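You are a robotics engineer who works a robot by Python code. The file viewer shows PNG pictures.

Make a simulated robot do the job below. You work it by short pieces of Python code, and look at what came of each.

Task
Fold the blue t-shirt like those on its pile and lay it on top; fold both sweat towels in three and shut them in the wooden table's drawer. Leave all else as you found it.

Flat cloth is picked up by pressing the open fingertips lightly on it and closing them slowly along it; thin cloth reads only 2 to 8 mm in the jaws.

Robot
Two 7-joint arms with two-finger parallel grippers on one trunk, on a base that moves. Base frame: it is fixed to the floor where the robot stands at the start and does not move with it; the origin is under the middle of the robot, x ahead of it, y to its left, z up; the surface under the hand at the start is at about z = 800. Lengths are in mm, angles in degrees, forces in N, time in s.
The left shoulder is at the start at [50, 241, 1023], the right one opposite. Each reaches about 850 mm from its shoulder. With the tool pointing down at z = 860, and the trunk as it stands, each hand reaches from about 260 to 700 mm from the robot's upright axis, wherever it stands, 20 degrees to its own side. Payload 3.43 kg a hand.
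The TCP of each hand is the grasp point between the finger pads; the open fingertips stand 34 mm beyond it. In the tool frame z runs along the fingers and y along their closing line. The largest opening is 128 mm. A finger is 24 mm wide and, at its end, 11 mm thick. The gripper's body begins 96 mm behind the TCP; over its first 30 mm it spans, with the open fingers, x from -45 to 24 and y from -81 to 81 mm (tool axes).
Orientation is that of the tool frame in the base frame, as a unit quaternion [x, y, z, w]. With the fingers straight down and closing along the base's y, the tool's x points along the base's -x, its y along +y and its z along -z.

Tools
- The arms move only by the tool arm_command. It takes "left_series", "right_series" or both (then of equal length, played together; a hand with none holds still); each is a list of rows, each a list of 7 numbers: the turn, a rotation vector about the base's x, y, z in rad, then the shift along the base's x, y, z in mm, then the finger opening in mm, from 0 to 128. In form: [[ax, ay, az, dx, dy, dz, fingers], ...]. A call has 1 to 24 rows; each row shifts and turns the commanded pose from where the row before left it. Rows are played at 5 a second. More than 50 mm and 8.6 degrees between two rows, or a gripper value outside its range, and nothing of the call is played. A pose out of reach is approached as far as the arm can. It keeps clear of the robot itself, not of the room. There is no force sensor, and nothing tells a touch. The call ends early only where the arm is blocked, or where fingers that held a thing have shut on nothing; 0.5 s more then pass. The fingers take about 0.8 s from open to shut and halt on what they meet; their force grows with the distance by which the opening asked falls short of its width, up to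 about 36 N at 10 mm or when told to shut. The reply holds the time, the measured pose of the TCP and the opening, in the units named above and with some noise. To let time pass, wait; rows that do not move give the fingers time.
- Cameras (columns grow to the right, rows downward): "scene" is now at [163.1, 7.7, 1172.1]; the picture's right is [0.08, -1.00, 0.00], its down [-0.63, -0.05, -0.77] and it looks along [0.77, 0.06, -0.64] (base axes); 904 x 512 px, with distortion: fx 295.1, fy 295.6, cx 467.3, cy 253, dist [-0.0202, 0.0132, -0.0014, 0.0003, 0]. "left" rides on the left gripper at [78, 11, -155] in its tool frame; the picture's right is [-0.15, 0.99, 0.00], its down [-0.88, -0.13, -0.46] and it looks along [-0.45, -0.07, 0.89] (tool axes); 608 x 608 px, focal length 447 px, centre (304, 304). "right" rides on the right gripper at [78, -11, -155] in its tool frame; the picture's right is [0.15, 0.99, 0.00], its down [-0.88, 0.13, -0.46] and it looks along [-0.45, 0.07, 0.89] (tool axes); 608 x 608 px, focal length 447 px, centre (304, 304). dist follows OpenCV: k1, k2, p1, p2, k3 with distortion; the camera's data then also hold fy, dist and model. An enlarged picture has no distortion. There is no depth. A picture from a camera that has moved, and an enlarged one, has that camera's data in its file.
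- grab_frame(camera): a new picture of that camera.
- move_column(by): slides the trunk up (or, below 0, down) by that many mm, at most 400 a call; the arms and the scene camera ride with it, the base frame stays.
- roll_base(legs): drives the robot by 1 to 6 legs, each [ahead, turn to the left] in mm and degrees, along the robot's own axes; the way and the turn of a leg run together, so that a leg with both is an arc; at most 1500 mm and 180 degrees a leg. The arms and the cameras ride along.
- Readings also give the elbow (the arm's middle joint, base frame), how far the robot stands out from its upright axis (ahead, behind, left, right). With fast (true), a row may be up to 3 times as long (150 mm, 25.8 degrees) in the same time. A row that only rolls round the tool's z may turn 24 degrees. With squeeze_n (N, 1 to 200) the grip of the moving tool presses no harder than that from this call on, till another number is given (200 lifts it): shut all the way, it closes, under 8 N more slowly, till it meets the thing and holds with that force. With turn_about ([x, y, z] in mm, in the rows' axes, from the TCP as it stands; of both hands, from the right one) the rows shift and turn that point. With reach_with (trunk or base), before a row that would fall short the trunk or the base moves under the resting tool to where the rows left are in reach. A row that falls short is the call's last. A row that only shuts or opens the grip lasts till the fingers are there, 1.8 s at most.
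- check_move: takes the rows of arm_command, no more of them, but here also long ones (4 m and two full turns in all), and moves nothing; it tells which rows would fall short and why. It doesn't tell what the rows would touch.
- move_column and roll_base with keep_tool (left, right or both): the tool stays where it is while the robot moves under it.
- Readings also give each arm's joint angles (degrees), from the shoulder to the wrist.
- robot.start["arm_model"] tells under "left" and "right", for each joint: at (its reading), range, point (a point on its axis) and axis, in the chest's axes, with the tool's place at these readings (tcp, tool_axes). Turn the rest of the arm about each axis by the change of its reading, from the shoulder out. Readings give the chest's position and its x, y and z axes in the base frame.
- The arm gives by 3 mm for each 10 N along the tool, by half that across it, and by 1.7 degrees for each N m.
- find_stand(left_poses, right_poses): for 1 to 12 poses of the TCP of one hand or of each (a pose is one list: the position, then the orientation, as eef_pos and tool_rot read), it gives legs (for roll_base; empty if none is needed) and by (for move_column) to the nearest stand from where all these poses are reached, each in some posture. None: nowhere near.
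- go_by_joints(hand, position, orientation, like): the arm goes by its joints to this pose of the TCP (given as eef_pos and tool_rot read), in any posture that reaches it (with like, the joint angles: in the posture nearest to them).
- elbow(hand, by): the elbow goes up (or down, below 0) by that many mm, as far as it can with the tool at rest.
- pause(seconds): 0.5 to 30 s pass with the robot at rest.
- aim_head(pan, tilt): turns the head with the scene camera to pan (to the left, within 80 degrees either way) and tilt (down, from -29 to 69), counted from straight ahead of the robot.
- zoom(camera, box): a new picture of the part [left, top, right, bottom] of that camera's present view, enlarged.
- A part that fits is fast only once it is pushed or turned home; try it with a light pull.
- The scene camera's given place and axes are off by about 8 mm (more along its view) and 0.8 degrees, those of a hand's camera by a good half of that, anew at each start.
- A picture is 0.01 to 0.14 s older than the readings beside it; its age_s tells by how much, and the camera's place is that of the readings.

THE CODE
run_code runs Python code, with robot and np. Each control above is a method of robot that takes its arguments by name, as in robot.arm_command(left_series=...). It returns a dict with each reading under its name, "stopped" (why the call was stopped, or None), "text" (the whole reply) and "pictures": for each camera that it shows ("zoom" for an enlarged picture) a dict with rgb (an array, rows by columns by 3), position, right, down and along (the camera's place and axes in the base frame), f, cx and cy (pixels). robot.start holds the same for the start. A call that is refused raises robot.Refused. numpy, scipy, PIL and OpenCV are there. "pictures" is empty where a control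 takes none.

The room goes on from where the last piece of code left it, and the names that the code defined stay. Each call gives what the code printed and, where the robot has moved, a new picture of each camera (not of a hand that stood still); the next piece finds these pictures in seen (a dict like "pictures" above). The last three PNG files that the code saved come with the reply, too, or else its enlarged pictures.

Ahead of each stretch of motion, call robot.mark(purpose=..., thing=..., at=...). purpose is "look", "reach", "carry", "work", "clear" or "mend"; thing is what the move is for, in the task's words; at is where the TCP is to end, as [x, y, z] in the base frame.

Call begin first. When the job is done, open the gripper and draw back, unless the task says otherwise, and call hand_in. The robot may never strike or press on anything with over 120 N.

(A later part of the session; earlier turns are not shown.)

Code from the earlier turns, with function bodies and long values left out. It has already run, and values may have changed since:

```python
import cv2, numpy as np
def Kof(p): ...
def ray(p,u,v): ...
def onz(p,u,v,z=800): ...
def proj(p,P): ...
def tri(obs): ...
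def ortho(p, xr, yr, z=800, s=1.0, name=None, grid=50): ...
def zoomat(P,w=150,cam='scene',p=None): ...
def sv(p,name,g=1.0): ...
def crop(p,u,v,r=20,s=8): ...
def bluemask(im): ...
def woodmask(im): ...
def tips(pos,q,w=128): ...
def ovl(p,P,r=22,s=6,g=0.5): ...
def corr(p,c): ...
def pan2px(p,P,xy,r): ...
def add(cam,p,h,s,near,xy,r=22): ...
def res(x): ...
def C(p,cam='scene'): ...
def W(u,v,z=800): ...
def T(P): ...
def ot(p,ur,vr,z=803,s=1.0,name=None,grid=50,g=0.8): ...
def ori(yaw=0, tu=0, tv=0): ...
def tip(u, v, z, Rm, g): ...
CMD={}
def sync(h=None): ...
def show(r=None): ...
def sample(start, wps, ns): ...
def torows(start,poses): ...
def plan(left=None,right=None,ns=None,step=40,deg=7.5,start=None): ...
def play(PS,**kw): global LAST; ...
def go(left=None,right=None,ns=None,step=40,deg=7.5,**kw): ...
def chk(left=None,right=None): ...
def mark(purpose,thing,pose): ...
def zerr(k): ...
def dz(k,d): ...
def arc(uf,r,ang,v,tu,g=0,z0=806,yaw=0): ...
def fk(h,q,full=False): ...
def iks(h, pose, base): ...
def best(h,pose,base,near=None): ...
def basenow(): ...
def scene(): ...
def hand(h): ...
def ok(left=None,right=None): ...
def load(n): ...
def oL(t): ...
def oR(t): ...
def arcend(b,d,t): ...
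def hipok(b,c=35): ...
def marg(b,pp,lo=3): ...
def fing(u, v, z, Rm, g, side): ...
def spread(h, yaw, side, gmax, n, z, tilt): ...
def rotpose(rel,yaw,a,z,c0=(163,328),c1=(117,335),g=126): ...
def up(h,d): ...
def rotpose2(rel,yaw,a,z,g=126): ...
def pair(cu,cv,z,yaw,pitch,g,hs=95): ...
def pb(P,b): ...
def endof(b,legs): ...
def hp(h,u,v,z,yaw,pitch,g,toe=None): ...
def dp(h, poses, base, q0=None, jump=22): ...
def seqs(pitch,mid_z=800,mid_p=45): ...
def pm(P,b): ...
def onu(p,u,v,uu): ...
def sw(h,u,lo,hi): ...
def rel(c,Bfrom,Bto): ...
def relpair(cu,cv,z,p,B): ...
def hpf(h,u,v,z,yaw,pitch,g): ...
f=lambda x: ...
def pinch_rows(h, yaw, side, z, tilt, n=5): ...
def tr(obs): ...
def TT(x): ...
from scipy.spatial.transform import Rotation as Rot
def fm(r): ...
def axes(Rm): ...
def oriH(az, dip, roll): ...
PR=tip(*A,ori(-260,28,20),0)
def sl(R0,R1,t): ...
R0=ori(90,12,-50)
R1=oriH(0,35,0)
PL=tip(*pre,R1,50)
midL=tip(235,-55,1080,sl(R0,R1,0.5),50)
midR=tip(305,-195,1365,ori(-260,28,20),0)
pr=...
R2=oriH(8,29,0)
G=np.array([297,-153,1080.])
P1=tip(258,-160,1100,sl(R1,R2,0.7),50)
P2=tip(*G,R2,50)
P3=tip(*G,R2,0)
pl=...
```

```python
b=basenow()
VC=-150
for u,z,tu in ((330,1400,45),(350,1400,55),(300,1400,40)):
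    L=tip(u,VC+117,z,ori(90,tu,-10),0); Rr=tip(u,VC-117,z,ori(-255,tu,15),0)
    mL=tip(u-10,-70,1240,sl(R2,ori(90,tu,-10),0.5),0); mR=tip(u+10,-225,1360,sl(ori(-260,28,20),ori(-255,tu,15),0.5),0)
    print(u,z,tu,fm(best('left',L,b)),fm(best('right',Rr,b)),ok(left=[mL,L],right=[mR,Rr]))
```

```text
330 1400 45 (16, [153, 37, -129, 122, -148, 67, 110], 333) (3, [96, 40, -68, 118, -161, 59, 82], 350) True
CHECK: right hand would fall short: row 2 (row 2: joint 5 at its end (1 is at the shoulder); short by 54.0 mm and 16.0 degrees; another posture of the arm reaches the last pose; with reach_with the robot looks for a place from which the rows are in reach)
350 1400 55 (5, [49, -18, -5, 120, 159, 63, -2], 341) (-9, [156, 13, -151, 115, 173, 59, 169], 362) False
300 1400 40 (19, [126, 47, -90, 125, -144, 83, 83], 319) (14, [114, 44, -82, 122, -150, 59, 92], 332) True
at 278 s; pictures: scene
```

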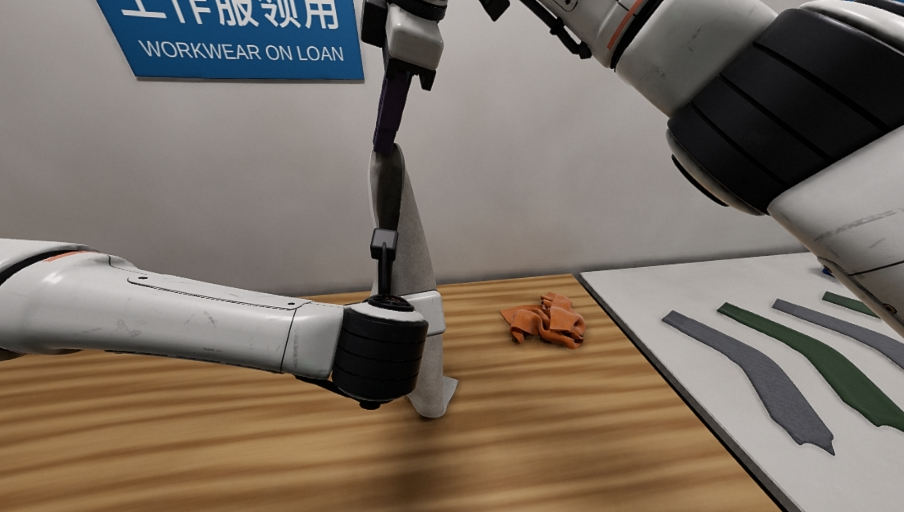

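```python
print(b)
print(L, Rr)
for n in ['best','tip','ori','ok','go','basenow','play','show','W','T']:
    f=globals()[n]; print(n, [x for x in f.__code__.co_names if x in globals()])
print(fm(best('right',CMD['right'],b)))
```

```text
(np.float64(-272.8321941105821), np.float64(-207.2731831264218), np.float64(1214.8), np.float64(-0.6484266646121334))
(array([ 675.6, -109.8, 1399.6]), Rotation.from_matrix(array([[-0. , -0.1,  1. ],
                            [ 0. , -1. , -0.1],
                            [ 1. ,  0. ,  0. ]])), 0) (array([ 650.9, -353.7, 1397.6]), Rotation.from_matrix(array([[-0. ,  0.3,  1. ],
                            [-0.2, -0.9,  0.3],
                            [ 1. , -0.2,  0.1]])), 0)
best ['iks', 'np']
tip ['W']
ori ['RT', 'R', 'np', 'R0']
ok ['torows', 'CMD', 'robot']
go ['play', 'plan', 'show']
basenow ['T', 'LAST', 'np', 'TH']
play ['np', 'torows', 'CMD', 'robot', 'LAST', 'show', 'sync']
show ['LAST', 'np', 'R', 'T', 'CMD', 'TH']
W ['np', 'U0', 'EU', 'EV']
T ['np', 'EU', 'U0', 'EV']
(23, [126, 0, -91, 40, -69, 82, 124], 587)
at 278 s; pictures: none, as the robot has not moved
```

```python
import types
R0=Rot.from_matrix(np.diag([-1.,1,-1]))
print((ori(-260,28,20).inv()*CMD['right'][1]).magnitude())
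used={}
def names(co):
    s=set(co.co_names)
    for c in co.co_consts:
        if isinstance(c,types.CodeType): s|=names(c)
    return s
for n,f in list(globals().items()):
    if isinstance(f,types.FunctionType) and f.__globals__ is globals():
        for x in names(f.__code__):
            if x in globals() and not isinstance(globals()[x],(types.FunctionType,types.ModuleType)): used.setdefault(x,[]).append(n)
print(used)
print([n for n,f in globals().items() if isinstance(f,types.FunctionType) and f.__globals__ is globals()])
```

```text
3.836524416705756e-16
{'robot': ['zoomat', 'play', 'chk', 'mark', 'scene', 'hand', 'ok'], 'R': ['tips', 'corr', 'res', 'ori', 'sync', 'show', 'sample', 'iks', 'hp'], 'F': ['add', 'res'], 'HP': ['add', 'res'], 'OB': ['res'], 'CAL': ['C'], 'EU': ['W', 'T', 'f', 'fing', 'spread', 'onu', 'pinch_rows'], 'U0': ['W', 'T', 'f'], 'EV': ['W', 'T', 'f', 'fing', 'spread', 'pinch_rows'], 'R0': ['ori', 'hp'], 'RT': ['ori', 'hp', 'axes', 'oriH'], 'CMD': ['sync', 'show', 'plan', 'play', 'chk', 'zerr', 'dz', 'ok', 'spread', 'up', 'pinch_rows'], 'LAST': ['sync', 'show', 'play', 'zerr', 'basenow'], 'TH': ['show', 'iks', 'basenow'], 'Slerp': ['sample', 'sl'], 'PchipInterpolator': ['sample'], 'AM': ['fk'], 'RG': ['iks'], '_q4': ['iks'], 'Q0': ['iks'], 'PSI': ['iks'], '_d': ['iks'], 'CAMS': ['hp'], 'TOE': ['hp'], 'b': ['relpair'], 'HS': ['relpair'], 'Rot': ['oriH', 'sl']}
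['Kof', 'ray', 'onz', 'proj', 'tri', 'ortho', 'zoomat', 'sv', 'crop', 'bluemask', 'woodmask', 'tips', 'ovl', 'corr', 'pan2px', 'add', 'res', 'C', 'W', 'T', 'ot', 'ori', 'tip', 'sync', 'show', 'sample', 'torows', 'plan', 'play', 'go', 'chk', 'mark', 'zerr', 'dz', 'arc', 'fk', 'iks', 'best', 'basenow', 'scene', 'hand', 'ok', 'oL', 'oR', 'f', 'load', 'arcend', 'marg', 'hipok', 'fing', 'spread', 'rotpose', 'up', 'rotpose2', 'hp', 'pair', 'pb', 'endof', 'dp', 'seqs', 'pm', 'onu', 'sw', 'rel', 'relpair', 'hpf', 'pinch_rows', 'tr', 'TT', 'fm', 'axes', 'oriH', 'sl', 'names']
at 278 s; pictures: none, as the robot has not moved
```

```python
b=basenow()
for u,z,tu in ((330,1400,45),(350,1400,55),(300,1400,40)):
    Lp=tip(u,VC+117,z,ori(90,tu,-10),0); Rp=tip(u,VC-117,z,ori(-255,tu,15),0)
    mL=tip(u-10,-70,1240,sl(R2,ori(90,tu,-10),0.5),0); mR=tip(u+10,-225,1360,sl(ori(-260,28,20),ori(-255,tu,15),0.5),0)
    print(u,z,tu,fm(best('left',Lp,b)),fm(best('right',Rp,b)),ok(left=[mL,Lp],right=[mR,Rp]))
for D,zt in ((273,1215),(400,1215),(500,1215),(500,1100),(560,1150)):
  bb=(-D,-207.5,zt,-0.6)
  for (u,z,tu) in ((250,1250,45),(100,1050,45),(0,950,30),(-40,900,10),(60,900,0),(130,830,-20),(130,830,0)):
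    print(D,zt,u,z,tu,fm(best('left',tip(u,VC+117,z,ori(90,tu,-10),0),bb)),fm(best('right',tip(u,VC-117,z,ori(-255,tu,15),0),bb)))
```

```text
330 1400 45 (32, [138, 33, -94, 71, -80, 83, -48], 519) (35, [134, 19, -88, 66, -82, 80, 127], 533) True
350 1400 55 (37, [132, 38, -86, 82, -94, 78, -41], 486) (38, [128, 23, -83, 77, -98, 76, 134], 503) True
300 1400 40 (28, [142, 32, -97, 70, -73, 87, -48], 522) (31, [138, 19, -91, 65, -75, 84, 126], 535) True
273 1215 250 1250 45 (28, [117, 52, -76, 116, -97, 86, -24], 359) (20, [106, 31, -64, 111, -107, 93, 152], 379)
Traceback (most recent call last):
  File "code121", line 9, in <module>
    print(D,zt,u,z,tu,fm(best('left',tip(u,VC+117,z,ori(90,tu,-10),0),bb)),fm(best('right',tip(u,VC-117,z,ori(-255,tu,15),0),bb)))
                      ~~^^^^^^^^^^^^^^^^^^^^^^^^^^^^^^^^^^^^^^^^^^^^^^^^^^
  File "code112", line 3, in fm
    def fm(r): return None if r is None else (round(r[0]),np.round(r[1]).astype(int).tolist(),round(r[3]))
                                                          ~~~~~~~~^^^^^^
TypeError: loop of ufunc does not support argument 0 of type NoneType which has no callable rint method
at 278 s; pictures: scene
```

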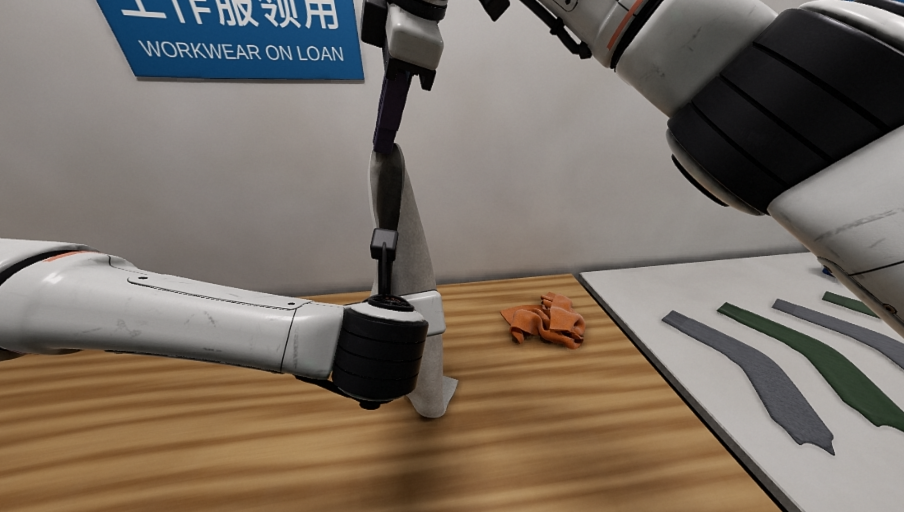

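```python
def fm(r): return None if (r is None or r[1] is None) else (round(r[0]),np.round(r[1]).astype(int).tolist(),round(r[3]))
u,z,tu=340,1400,42
Lp=tip(u,VC+117,z,ori(90,tu,-10),0); Rp=tip(u,VC-117,z,ori(-255,tu,15),0)
mL=tip(u-15,-65,1235,sl(R2,ori(90,tu,-10),0.5),0); mR=tip(u+5,-225,1365,sl(ori(-260,28,20),ori(-255,tu,15),0.5),0)
if ok(left=[mL,Lp],right=[mR,Rp]):
    mark('work','white sweat towel',Lp)
    go(left=[mL,Lp],right=[mR,Rp],ns=[7,7])
    robot.pause(seconds=1.5)
    ps=scene(); sv(ps,'a_scene.png',0.8)
```

```text
left tip [ 339.4  -34.2 1399.3] err [-0.6 -1.2 -0.8] rot err 0.1 w 3.6 j [136, 29, -91, 64, -80, 86, -51] elb [ -23.  166. 1416.]
right tip [ 339.8 -266.2 1400.1] err [-0.1  0.7  0.2] rot err 0.4 w 3.3 j [124, 14, -68, 58, -98, 93, 122] elb [  24. -506. 1391.]
t 281.6 base [-272.7 -207.3 1214.8] hdg -0.6 stands [630.0, 280.0, 440.0, 370.0] stopped None
at 284 s; pictures: scene, right, left, a_scene.png
```

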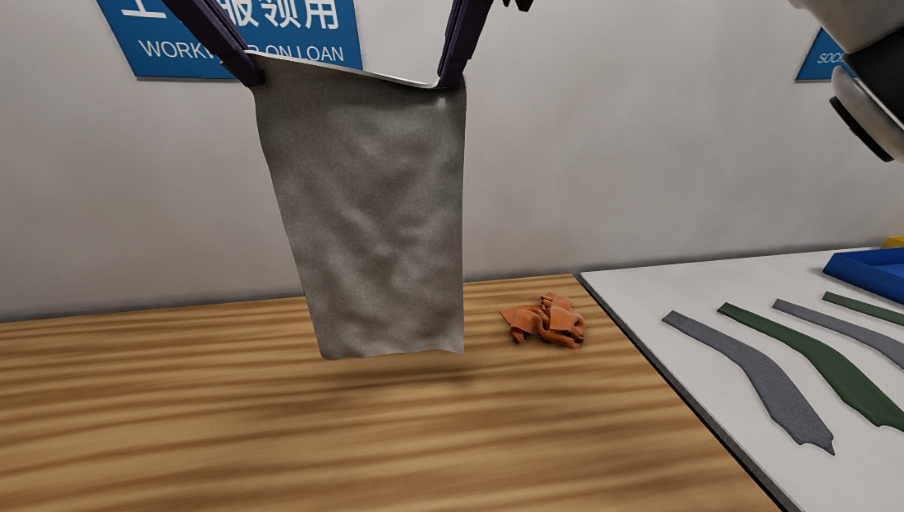

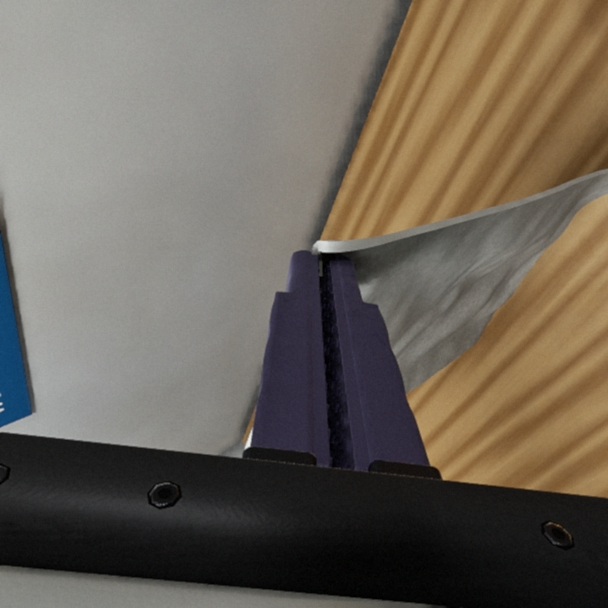

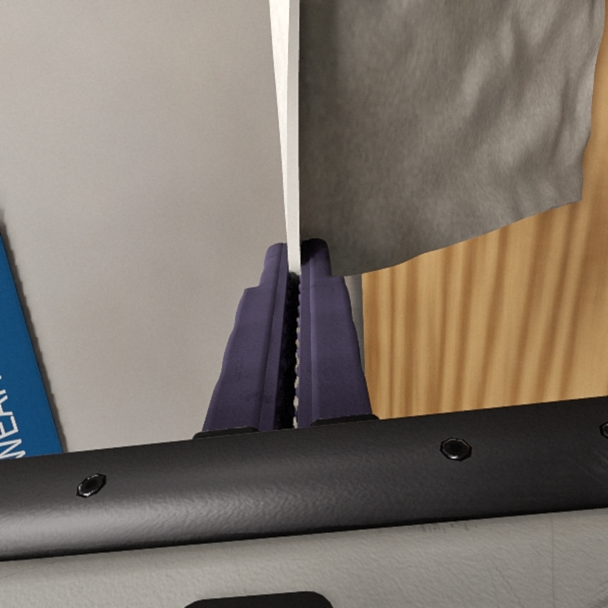

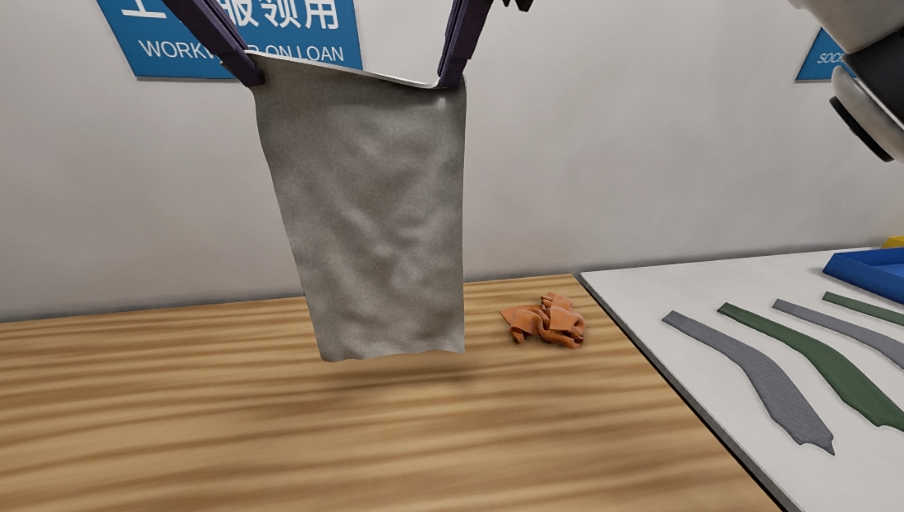

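```python
import inspect
def onU(p,x,y,uu):
    o,d=p['position'],None
    a=onz(p,x,y,0.0); c=np.array(p['position'],float)
    A_,C_=T(a),T(c)
    t=(uu-C_[0])/(A_[0]-C_[0]); return C_+t*(A_-C_)
for px in ((325,361),(464,353),(395,354),(251,90),(466,90),(246,50)):
    print(px,onU(ps,*px,345))
z1=C(zoomat(W(340,-267,1400),110),'scene'); sv(z1,'a_z1.png',0.7)
z2=C(zoomat(W(340,-33,1400),110),'scene'); sv(z2,'a_z2.png',0.7)
```

```text
(325, 361) [345.   -5.6 915.5]
(464, 353) [ 345.  -285.5  893.5]
(395, 354) [ 345.  -142.6  913.4]
(251, 90) [ 345.   -21.8 1387.2]
(466, 90) [ 345.  -292.5 1386.7]
(246, 50) [ 345.   -29.8 1428.2]
at 285 s; pictures: a_z1.png, a_z2.png
```

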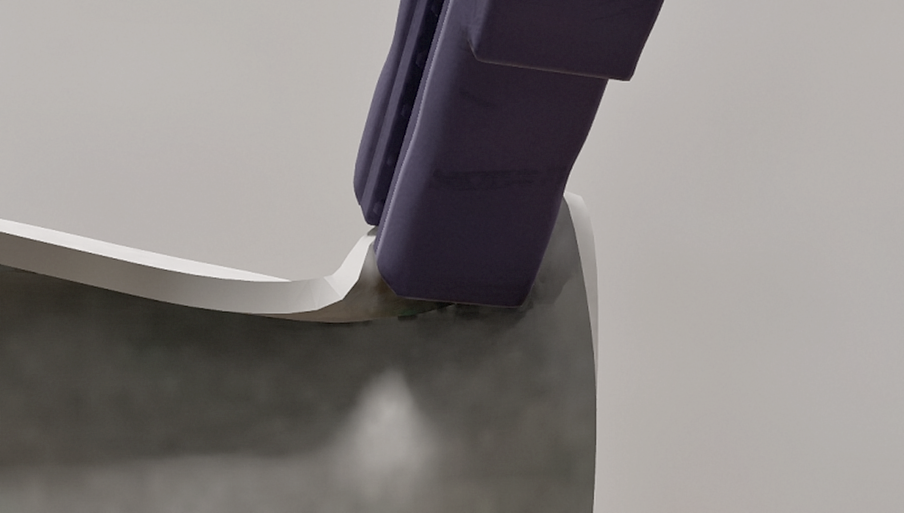

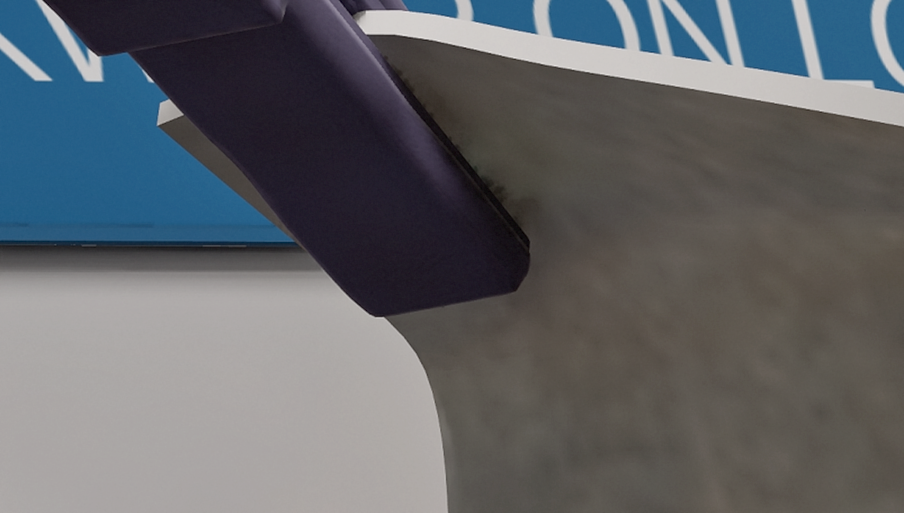

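```python
def duoW(u,z,tu,du=0,dz=20,hs=112,g=0,yr=-255):
    return tip(u,VC+hs,z,ori(90,tu,-10),g), tip(u+du,VC-hs,z+dz,ori(yr,tu,15),g)
for D,zt in ((273,1215),(403,1215),(403,1150)):
  bb=(-D,-207.5,zt,-0.6)
  for (u,z,tu) in ((340,1320,42),(305,1280,40),(225,1205,35),(150,1140,30),(50,1040,20),(-45,945,5),(20,880,-10),(95,820,-20)):
    l_,r_=duoW(u,z,tu)
    print(D,zt,u,z,tu,fm(best('left',l_,bb)),fm(best('right',r_,bb)))
```

```text
273 1215 340 1320 42 (37, [133, 37, -98, 82, -82, 77, -42], 487) (39, [131, 21, -93, 73, -81, 75, 130], 515)
273 1215 305 1280 40 (37, [133, 43, -99, 94, -83, 76, -36], 444) (35, [135, 26, -100, 86, -78, 70, 137], 474)
273 1215 225 1205 35 (28, [122, 53, -86, 116, -87, 84, -24], 359) (23, [147, 31, -114, 108, -70, 59, 148], 391)
273 1215 150 1140 30 (12, [91, 53, -54, 132, -92, 101, -14], 284) (14, [156, 30, -123, 125, -67, 49, 157], 319)
273 1215 50 1040 20 None (2, [167, 18, -136, 142, -59, 26, 164], 237)
273 1215 -45 945 5 None None
273 1215 20 880 -10 (15, [43, 53, -53, 129, -99, 99, -22], 297) (19, [114, 28, -128, 124, -71, 44, 153], 320)
273 1215 95 820 -20 (41, [82, 44, -106, 97, -76, 74, -41], 433) (40, [84, 28, -106, 93, -70, 68, 132], 448)
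403 1215 340 1320 42 (33, [115, 14, -72, 35, -103, 81, -68], 594) None
403 1215 305 1280 40 (44, [124, 26, -101, 58, -80, 71, -56], 553) (32, [120, 9, -90, 45, -84, 73, 113], 578)
403 1215 225 1205 35 (44, [125, 39, -103, 87, -83, 70, -41], 470) (41, [128, 23, -106, 79, -76, 64, 131], 497)
403 1215 150 1140 30 (38, [118, 49, -96, 106, -89, 75, -30], 398) (30, [135, 27, -117, 99, -72, 55, 142], 426)
403 1215 50 1040 20 (19, [79, 53, -62, 125, -100, 93, -22], 319) (19, [140, 27, -128, 118, -71, 44, 153], 348)
403 1215 -45 945 5 (12, [51, 51, -48, 132, -102, 102, -20], 283) (15, [130, 27, -130, 126, -72, 40, 157], 310)
403 1215 20 880 -10 (41, [92, 45, -106, 100, -77, 73, -39], 424) (38, [95, 29, -107, 95, -70, 66, 134], 442)
403 1215 95 820 -20 (35, [85, 24, -112, 56, -61, 80, -64], 557) (34, [83, 11, -105, 50, -61, 81, 108], 570)
403 1150 340 1320 42 None None
403 1150 305 1280 40 (38, [129, 17, -103, 40, -73, 77, -65], 587) None
403 1150 225 1205 35 (39, [130, 35, -102, 77, -77, 76, -46], 502) (41, [128, 19, -97, 68, -75, 74, 125], 529)
403 1150 150 1140 30 (39, [131, 44, -104, 99, -78, 76, -35], 428) (35, [134, 27, -105, 91, -71, 68, 137], 456)
403 1150 50 1040 20 (24, [103, 54, -76, 120, -86, 90, -22], 340) (26, [142, 30, -120, 113, -63, 55, 146], 370)
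403 1150 -45 945 5 (13, [71, 54, -55, 131, -88, 101, -16], 289) (19, [138, 30, -125, 125, -59, 48, 149], 319)
403 1150 20 880 -10 (37, [104, 45, -110, 101, -68, 76, -39], 418) (38, [105, 29, -109, 96, -61, 69, 133], 438)
403 1150 95 820 -20 (31, [94, 26, -116, 62, -55, 83, -61], 544) (34, [94, 12, -113, 55, -49, 81, 109], 559)
at 285 s; pictures: none, as the robot has not moved
```

```python
wp=[duoW(340,1330,42,dz=15),duoW(305,1282,40),duoW(222,1203,35)]
Ls=[w[0] for w in wp]; Rs=[w[1] for w in wp]
if ok(left=Ls,right=Rs):
    mark('work','white sweat towel',Ls[-1])
    go(left=Ls,right=Rs,ns=[3,3,5])
    LAST=robot.roll_base(legs=[[-135,0]],keep_tool='both'); show(); sync()
    LAST2=robot.aim_head(pan=5,tilt=45)
    ps=scene(); sv(ps,'a_scene.png',0.8)
    ot(ps,(-100,500),(-500,200),803,1.2,'a_top.png')
```

```text
left tip [ 222.   -38.2 1202.9] err [-0.2 -0.5 -0.2] rot err 0.6 w 3.6 j [132, 52, -97, 117, -84, 78, -23] elb [ -64.  266. 1349.]
right tip [ 221.6 -262.4 1223.3] err [-0.4 -0.3  0.3] rot err 0.4 w 3.3 j [109, 32, -68, 109, -96, 93, 153] elb [  29. -598. 1311.]
t 287.4 base [-272.9 -207.3 1215. ] hdg -0.6 stands [510.0, 280.0, 540.0, 450.0] stopped None
left tip [ 224.3  -37.6 1203.2] err [2.3 0.3 0.2] rot err 0.3 w 3.6 j [122, 39, -99, 86, -86, 72, -40] elb [-135.  212. 1347.]
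right tip [ 224.9 -260.5 1223. ] err [3.  1.5 0. ] rot err 0.3 w 3.3 j [106, 22, -72, 78, -101, 85, 132] elb [ -77. -550. 1301.]
t 290.8 base [-405.  -205.9 1214.6] hdg -0.6 stands [640.0, 280.0, 490.0, 410.0] stopped None
at 292 s; pictures: scene, right, left, a_scene.png, a_top.png
```

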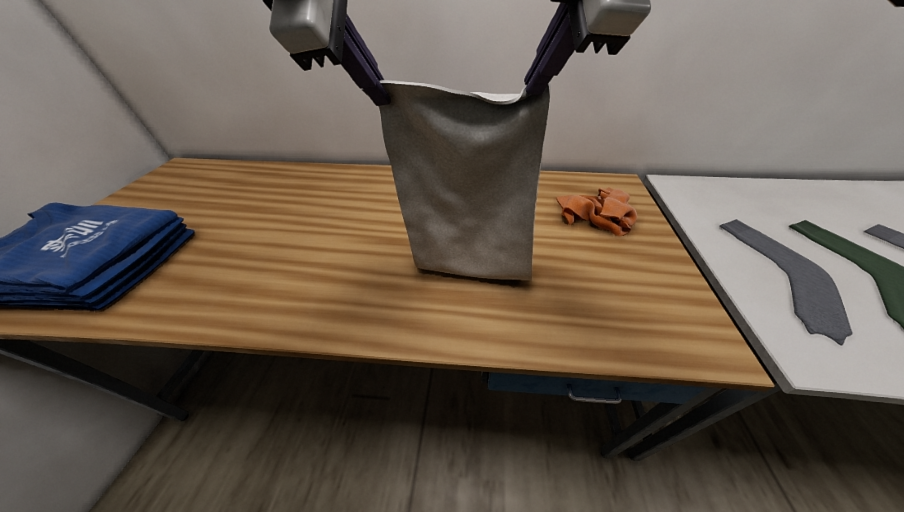

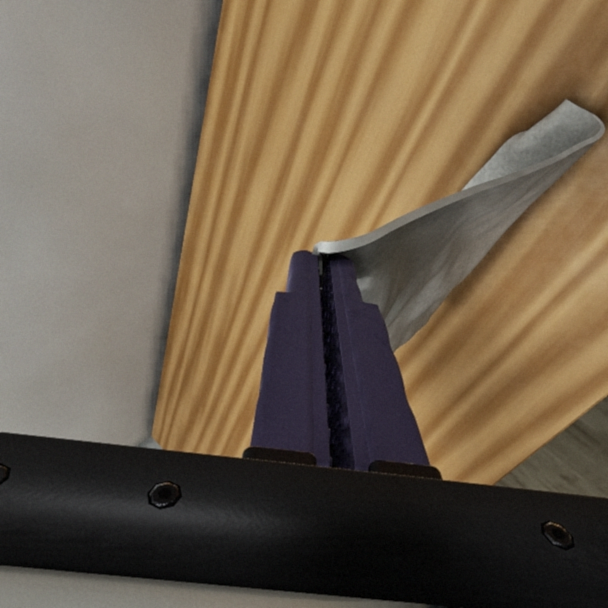

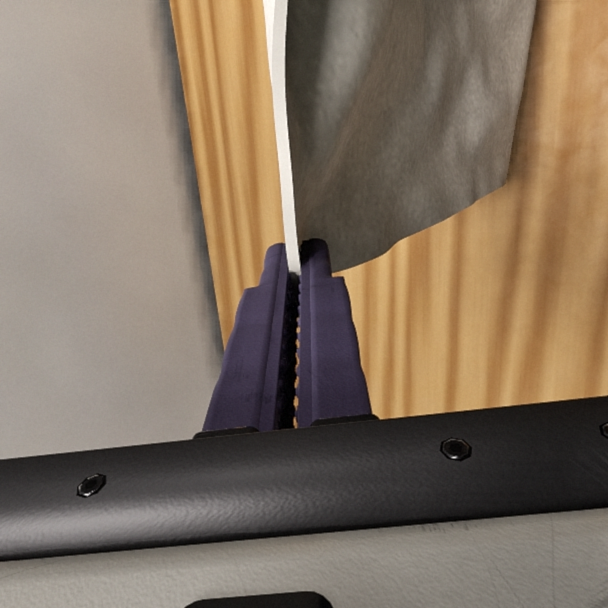

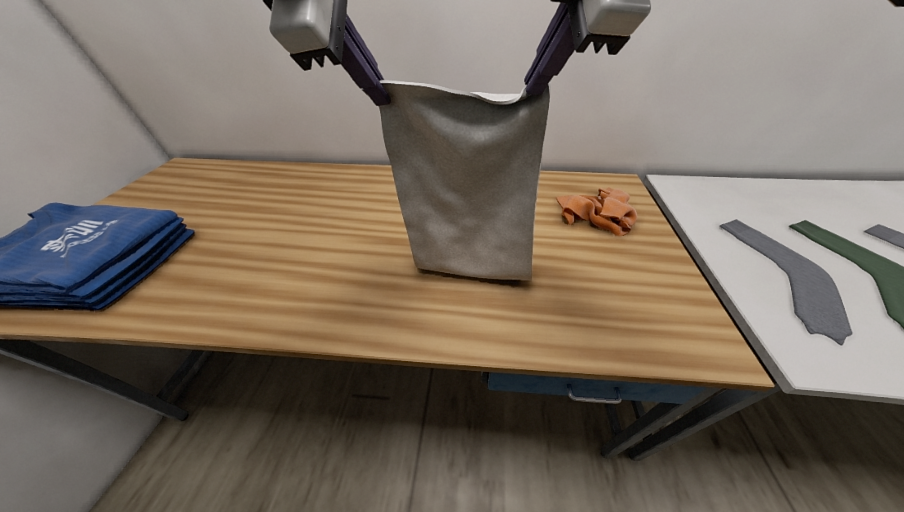

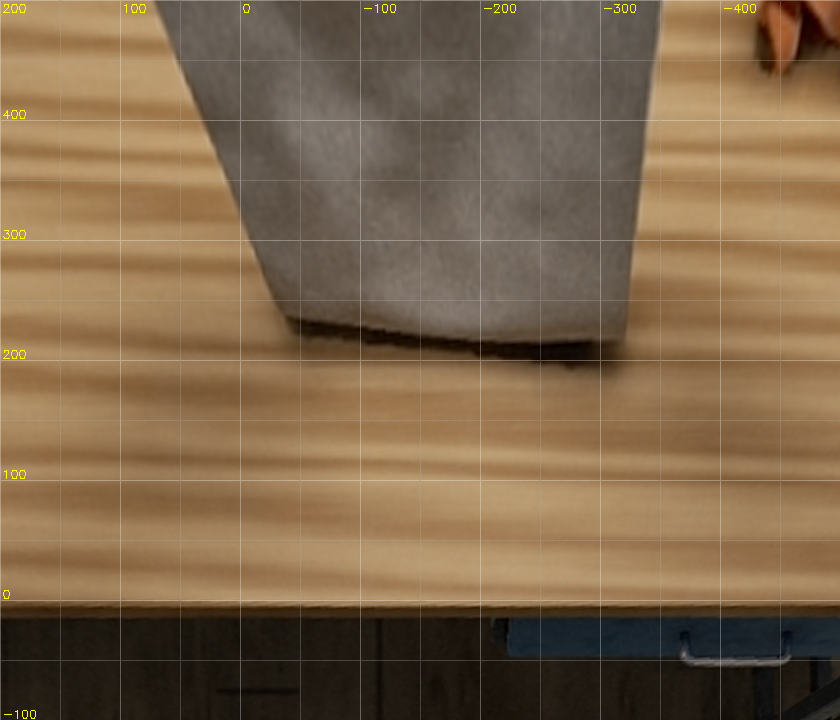

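```python
pr=hand('right'); pl=hand('left')
for px in ((568,100),(540,122),(500,150),(468,185),(603,135),(595,115)):
    print(px,T(onz(pr,*px,804)))
print(T(onz(pl,507,183,806)))
z1=C(robot.zoom(camera='right',box=[430,60,608,238])['pictures']['zoom'],'right'); sv(z1,'a_z1.png',0.8)
z2=C(zoomat(W(220,-180,810),200),'scene'); sv(z2,'a_z2.png',0.7)
```

```text
(568, 100) [ 236.1 -314.5  804. ]
(540, 122) [ 247.5 -285.5  804. ]
(500, 150) [ 268.  -242.1  804. ]
(468, 185) [ 278.4 -189.9  804. ]
(603, 135) [ 187.6 -301.1  804. ]
(595, 115) [ 205.6 -313.2  804. ]
[226.8 -34.3 806. ]
at 292 s; pictures: a_z1.png, a_z2.png
```

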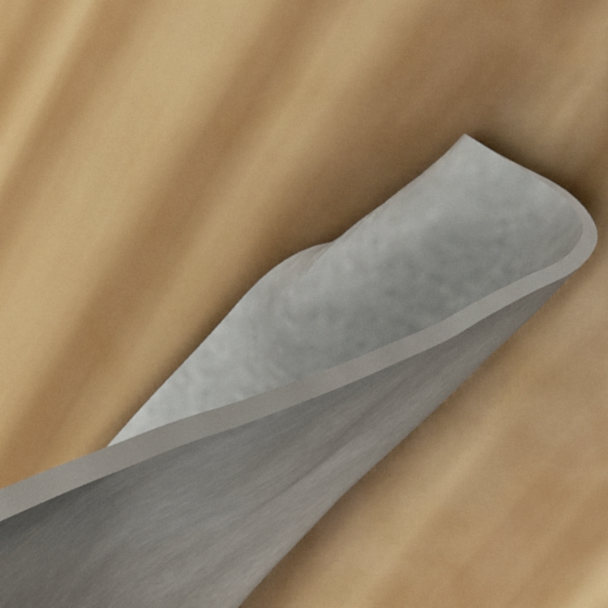

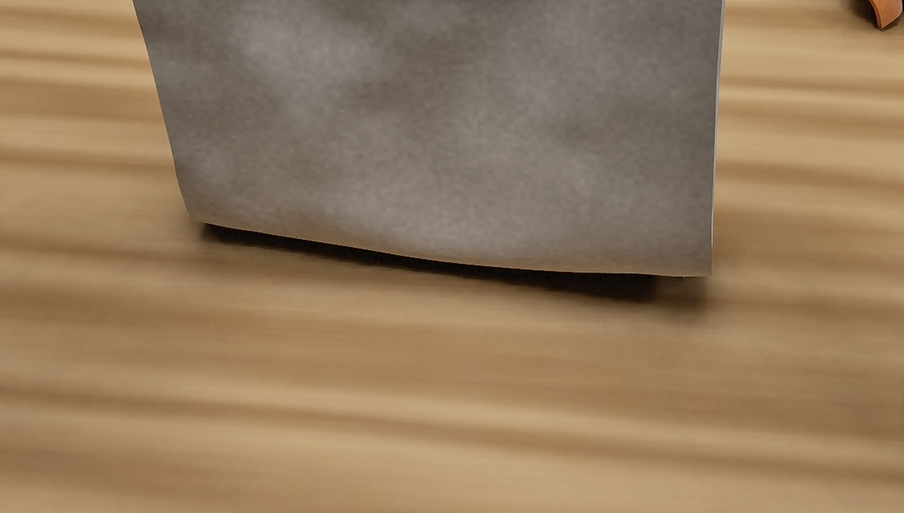

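```python
wp=[duoW(280,1262,42,dz=8,hs=114),duoW(365,1280,50,dz=4,hs=114),duoW(372,1255,50,dz=4,hs=114),duoW(345,1222,46,dz=4,hs=114)]
Ls=[w[0] for w in wp]; Rs=[w[1] for w in wp]
if ok(left=Ls,right=Rs):
    mark('mend','white sweat towel',Ls[-1])
    go(left=Ls,right=Rs,ns=[3,5,4,3])
    ps=scene(); sv(ps,'a_scene.png',0.8)
    pr=hand('right'); pl=hand('left')
```

```text
left tip [ 344.7  -35.8 1221.9] err [-0.3  0.2 -0.2] rot err 0.1 w 3.6 j [115, 28, -98, 64, -92, 60, -51] elb [ -95.  163. 1330.]
right tip [ 345.  -264.1 1225.8] err [-0.1 -0.2 -0.3] rot err 0.2 w 3.3 j [103, 14, -74, 56, -110, 68, 118] elb [ -62. -504. 1289.]
t 295.7 base [-405.1 -205.9 1214.6] hdg -0.5 stands [760.0, 280.0, 440.0, 370.0] stopped None
at 297 s; pictures: scene, right, left, a_scene.png
```

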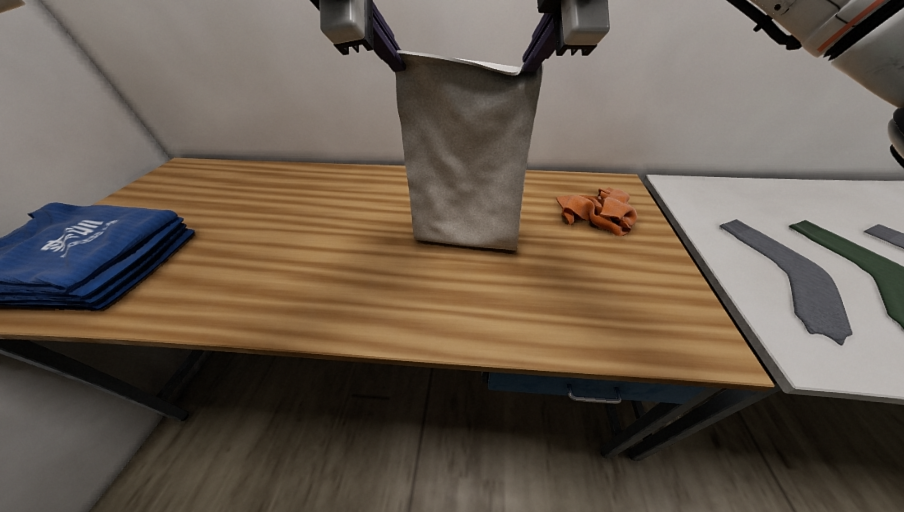

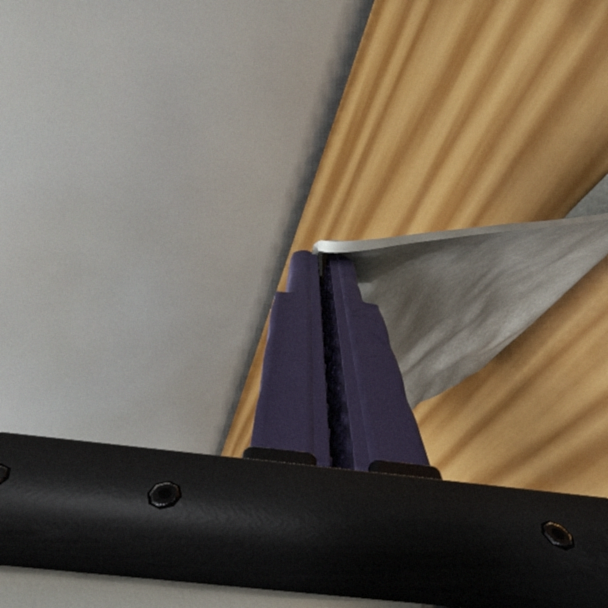

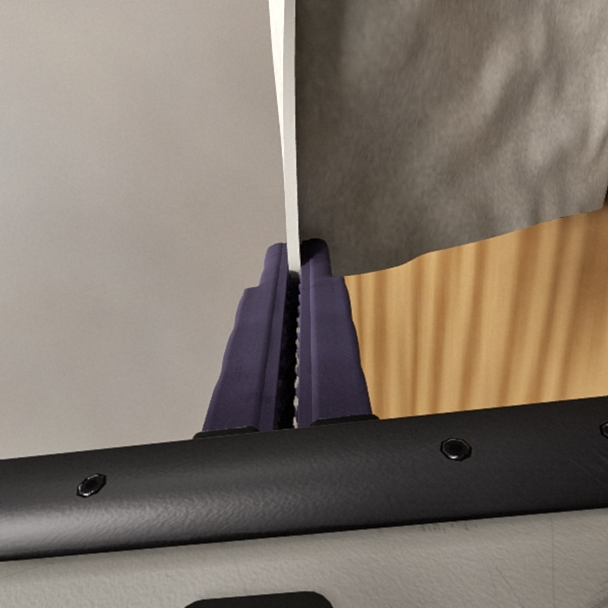

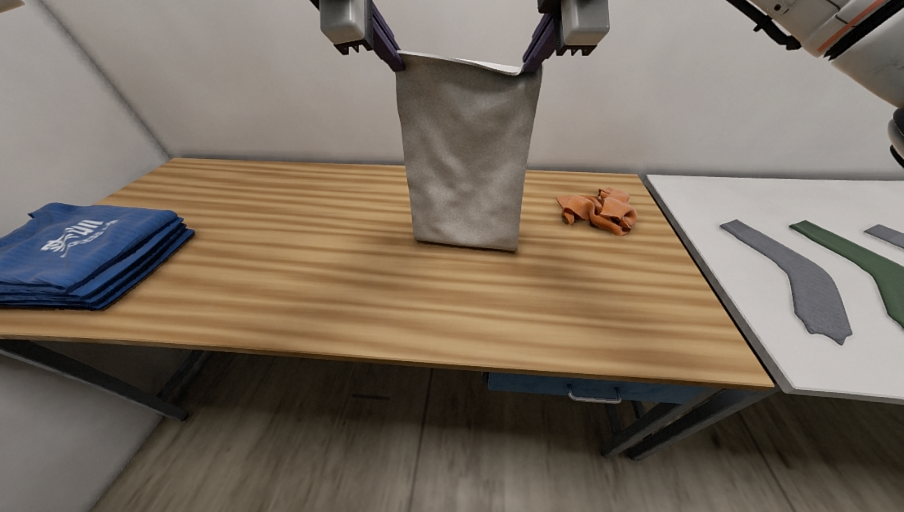

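```python
for px in ((416,240),(517,251)): print(T(onz(ps,*px,806)))
for px in ((607,175),(570,214)): print(T(onz(pr,*px,804)))
wp=[duoW(240,1125,40,dz=4,hs=114),duoW(130,1020,28,dz=4,hs=114),duoW(45,945,15,dz=4,hs=114)]
Ls=[w[0] for w in wp]; Rs=[w[1] for w in wp]
if ok(left=Ls,right=Rs):
    mark('work','white sweat towel',Ls[-1])
    go(left=Ls,right=Rs,ns=[5,5,5])
    ps=scene(); 
    ot(ps,(-100,500),(-500,200),804,1.2,'a_top.png')
    pr=hand('right'); pl=hand('left')
```

```text
[334.9 -15.2 806. ]
[ 312.  -289.8  806. ]
[ 363.5 -273.1  804. ]
[ 368.5 -222.3  804. ]
left tip [ 44.8 -35.8 945.1] err [-0.1  0.2  0.2] rot err 0.2 w 3.6 j [107, 54, -113, 122, -97, 63, -20] elb [-159.  271. 1266.]
right tip [  44.3 -264.1  949.3] err [-0.8  0.1  0.3] rot err 0.4 w 3.3 j [81, 37, -83, 117, -108, 77, 155] elb [-103. -622. 1179.]
t 301.5 base [-405.3 -205.9 1215.3] hdg -0.6 stands [480.0, 280.0, 550.0, 470.0] stopped None
at 302 s; pictures: scene, right, left, a_top.png
```

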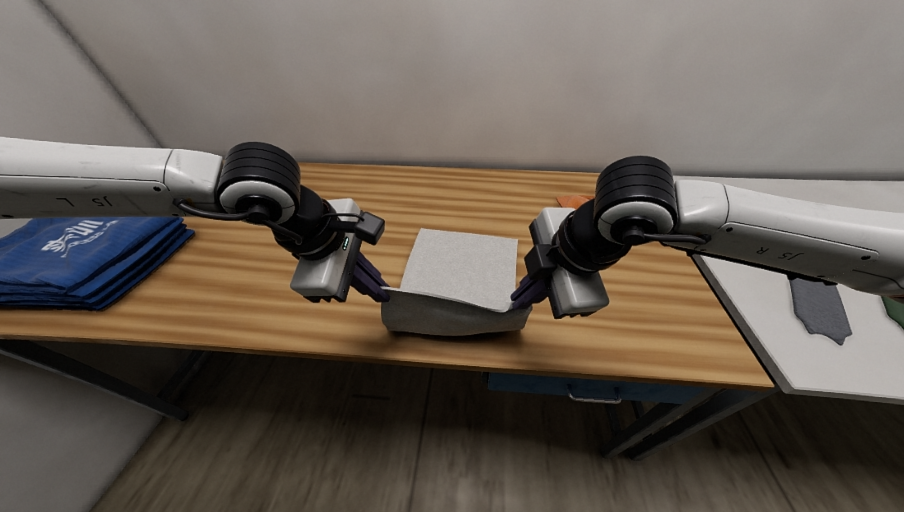

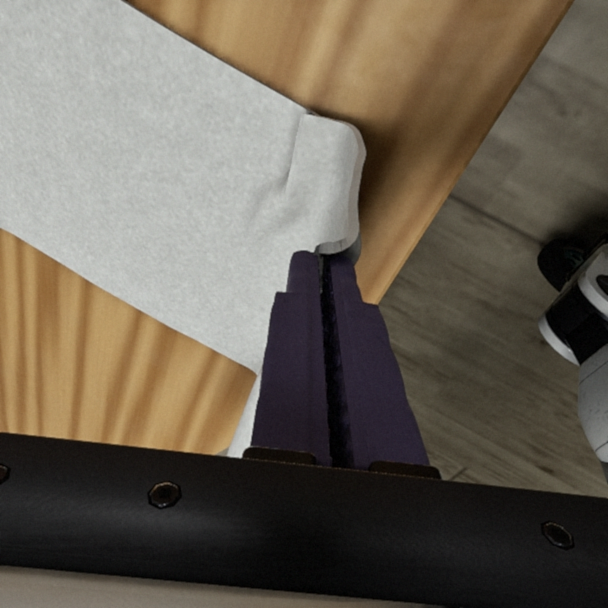

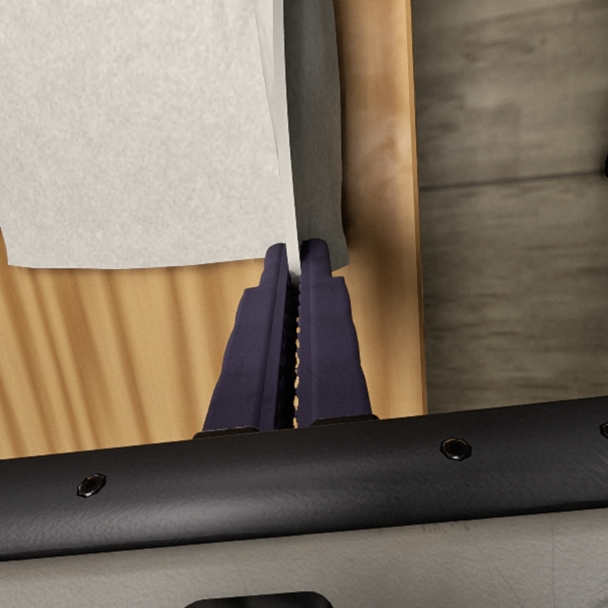

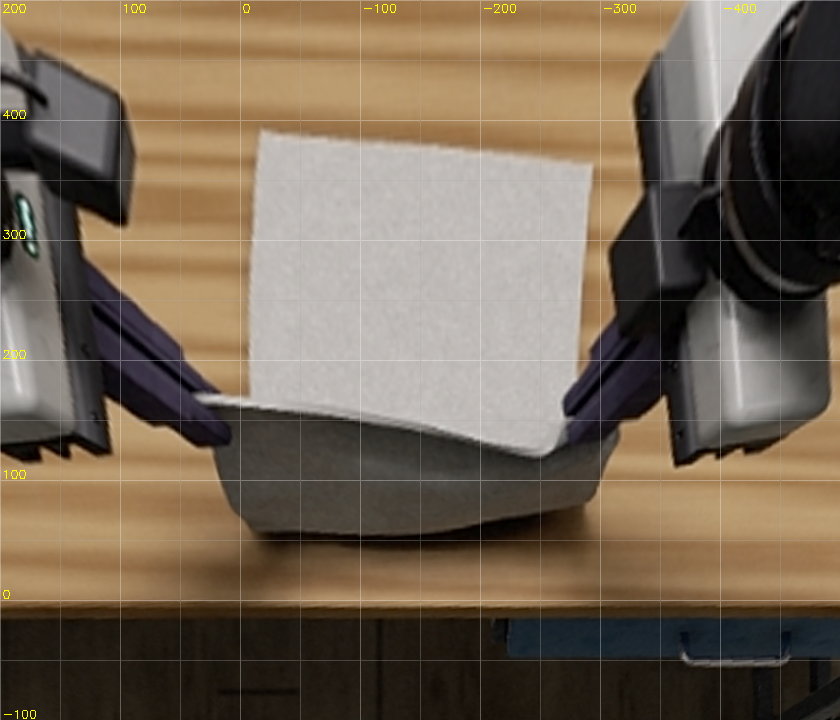

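```python
wp=[duoW(0,985,10,dz=4,hs=114),duoW(-35,1015,5,dz=4,du=6,hs=114)]
Ls=[w[0] for w in wp]; Rs=[w[1] for w in wp]
if ok(left=Ls,right=Rs):
    mark('work','white sweat towel',Ls[-1])
    go(left=Ls,right=Rs,ns=[4,4])
    ps=scene(); 
    ot(ps,(-100,500),(-500,200),804,1.2,'a_top.png')
    pr=hand('right'); pl=hand('left')
    ot(pl,(-100,500),(-500,200),804,1.2,'a_topl.png')
    ot(pr,(-100,500),(-500,200),804,1.2,'a_topr.png')
```

```text
left tip [ -35.1  -36.1 1015.7] err [-0.1 -0.   0.6] rot err 0.2 w 3.6 j [117, 58, -106, 128, -76, 75, -21] elb [-185.  285. 1293.]
right tip [ -29.6 -264.2 1019.3] err [-0.6 -0.1  0.3] rot err 0.3 w 3.3 j [88, 37, -75, 122, -87, 87, 159] elb [-101. -623. 1211.]
t 304.0 base [-405.2 -205.9 1214.9] hdg -0.6 stands [430.0, 280.0, 560.0, 480.0] stopped None
at 304 s; pictures: scene, right, left, a_top.png, a_topl.png, a_topr.png
```

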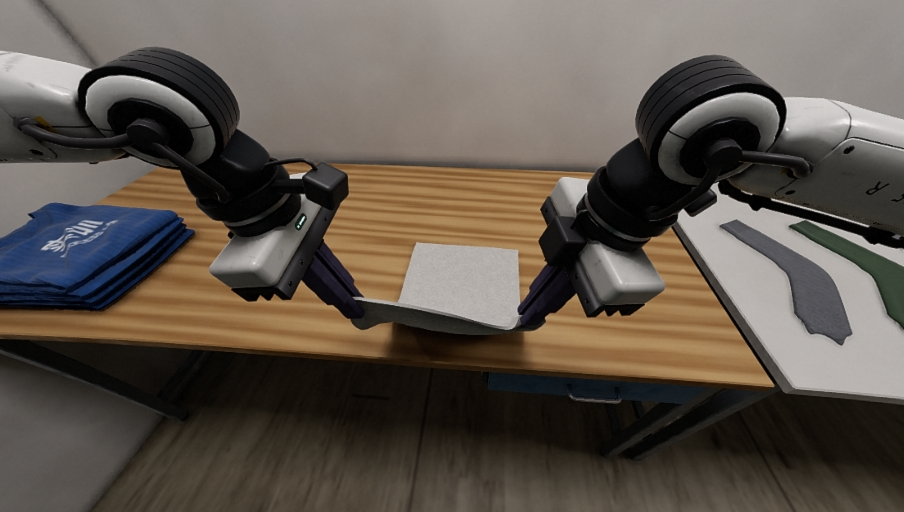

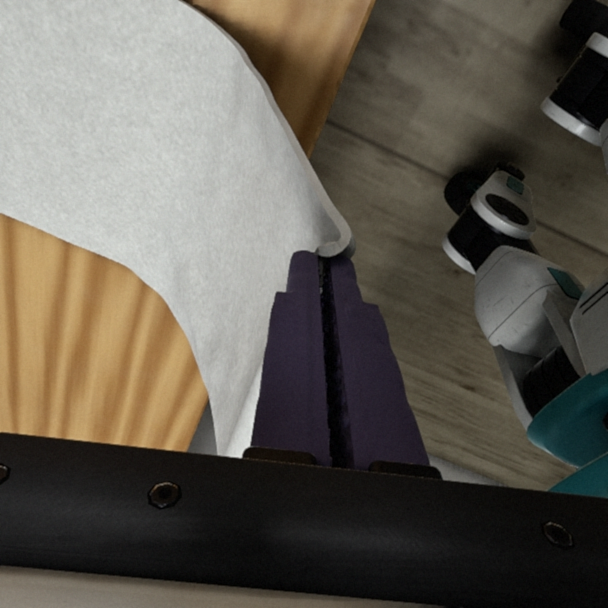

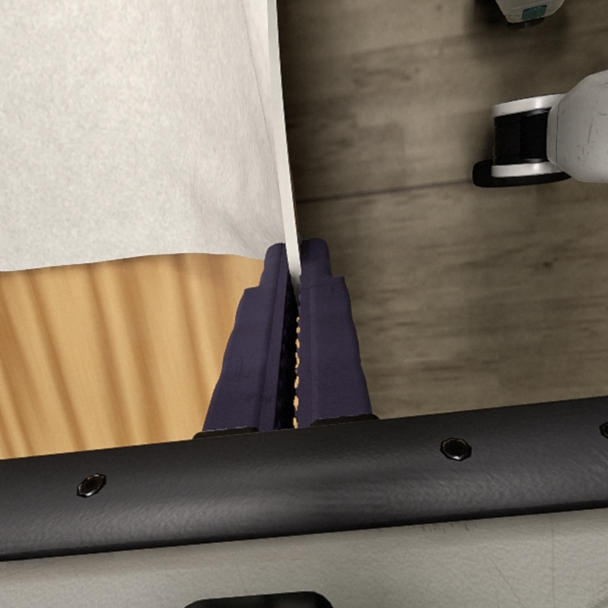

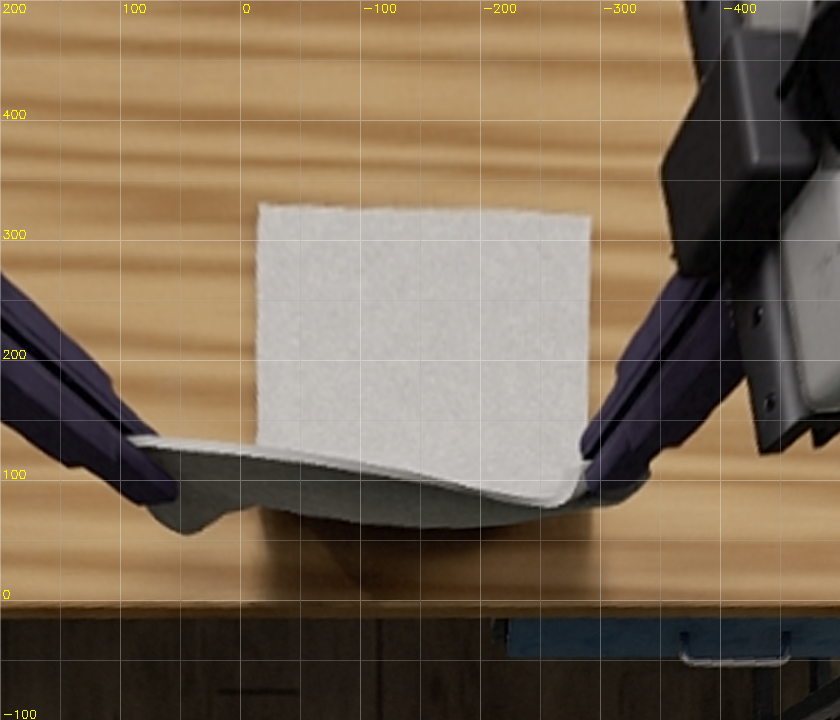

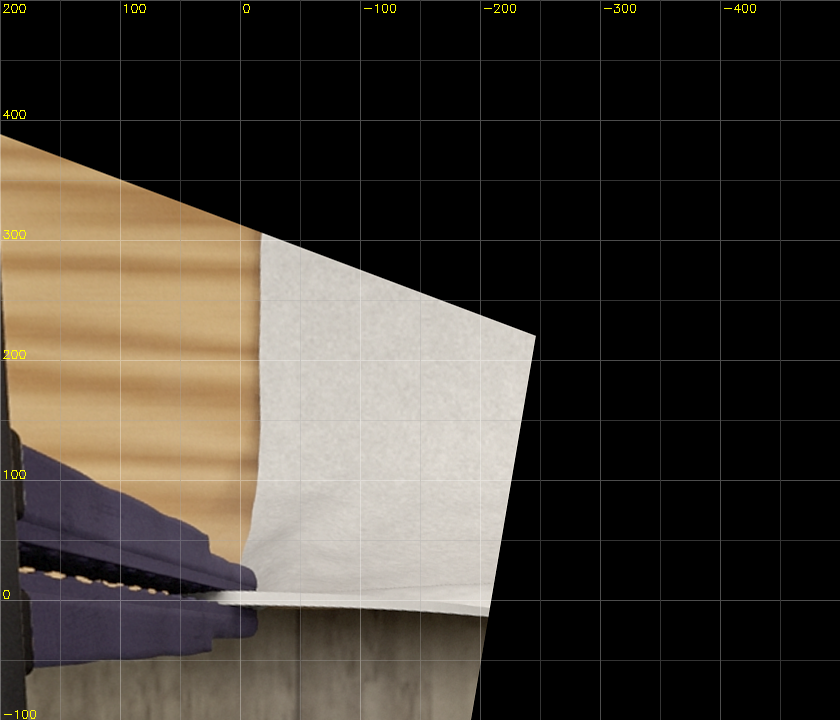

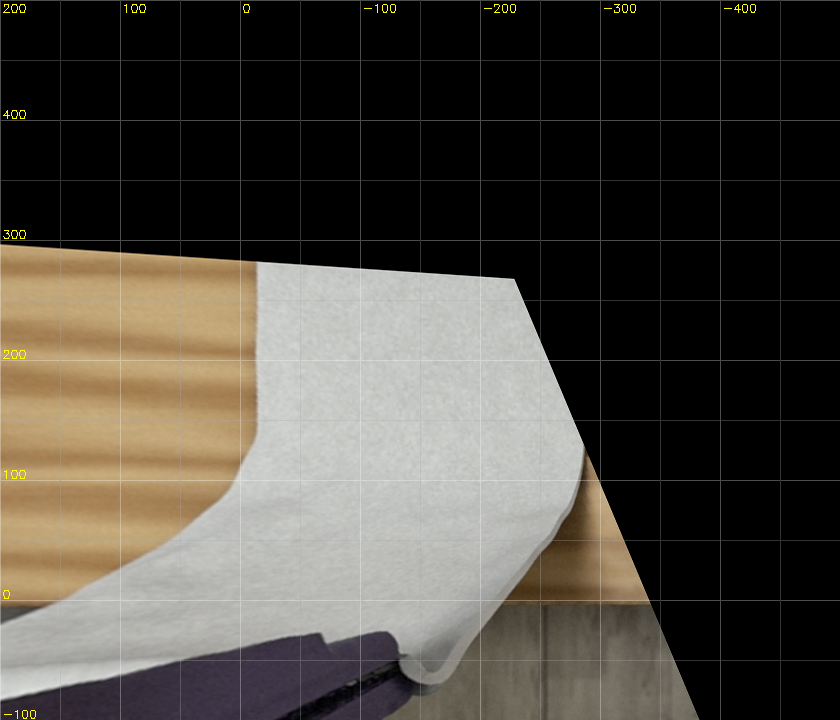

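```python
wp=[duoW(-42,1046,5,dz=-3,du=10,hs=114)]
Ls=[w[0] for w in wp]; Rs=[w[1] for w in wp]
wp2=[duoW(-52,985,0,dz=0,du=8,hs=114),duoW(-45,935,-5,dz=2,du=8,hs=114),duoW(5,895,-15,dz=2,du=10,hs=114)]
L2=[w[0] for w in wp2]; R2_=[w[1] for w in wp2]
print(ok(left=Ls+L2,right=Rs+R2_))
bb=(-300,-207,1215,-0.6)
for a_ in ((5,895,-15),(60,845,-28),(88,815,-35),(135,840,-30)):
    l_,r_=duoW(*a_,dz=0,du=12); print(a_,fm(best('left',l_,bb)),fm(best('right',r_,bb)))
if ok(left=Ls+L2,right=Rs+R2_):
    mark('work','white sweat towel',L2[-1])
    go(left=Ls+L2,right=Rs+R2_,ns=[3,3,3,3])
    ps=scene(); 
    ot(ps,(-100,500),(-500,200),804,1.2,'a_top.png')
```

```text
True
(5, 895, -15) (22, [64, 55, -73, 122, -87, 91, -24], 329) (28, [104, 31, -119, 114, -66, 55, 144], 365)
(60, 845, -28) (35, [86, 40, -109, 91, -65, 80, -45], 455) (39, [84, 24, -108, 82, -60, 74, 123], 486)
(88, 815, -35) (30, [84, 29, -117, 70, -54, 83, -58], 523) (33, [80, 13, -112, 58, -50, 82, 109], 553)
(135, 840, -30) (30, [88, 27, -116, 64, -54, 85, -60], 537) (32, [85, 10, -114, 52, -48, 83, 106], 567)
left tip [  3.9 -36.3 895. ] err [-1.  -0.4 -0. ] rot err 0.3 w 3.6 j [97, 43, -111, 97, -68, 75, -42] elb [-112.  229. 1237.]
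right tip [  14.6 -263.7  896.8] err [-0.3  0.4 -0.2] rot err 0.2 w 3.3 j [76, 28, -82, 89, -82, 86, 134] elb [ -85. -581. 1148.]
t 306.9 base [-405.6 -205.9 1214.6] hdg -0.5 stands [540.0, 280.0, 510.0, 440.0] stopped None
at 307 s; pictures: scene, right, left, a_top.png
```

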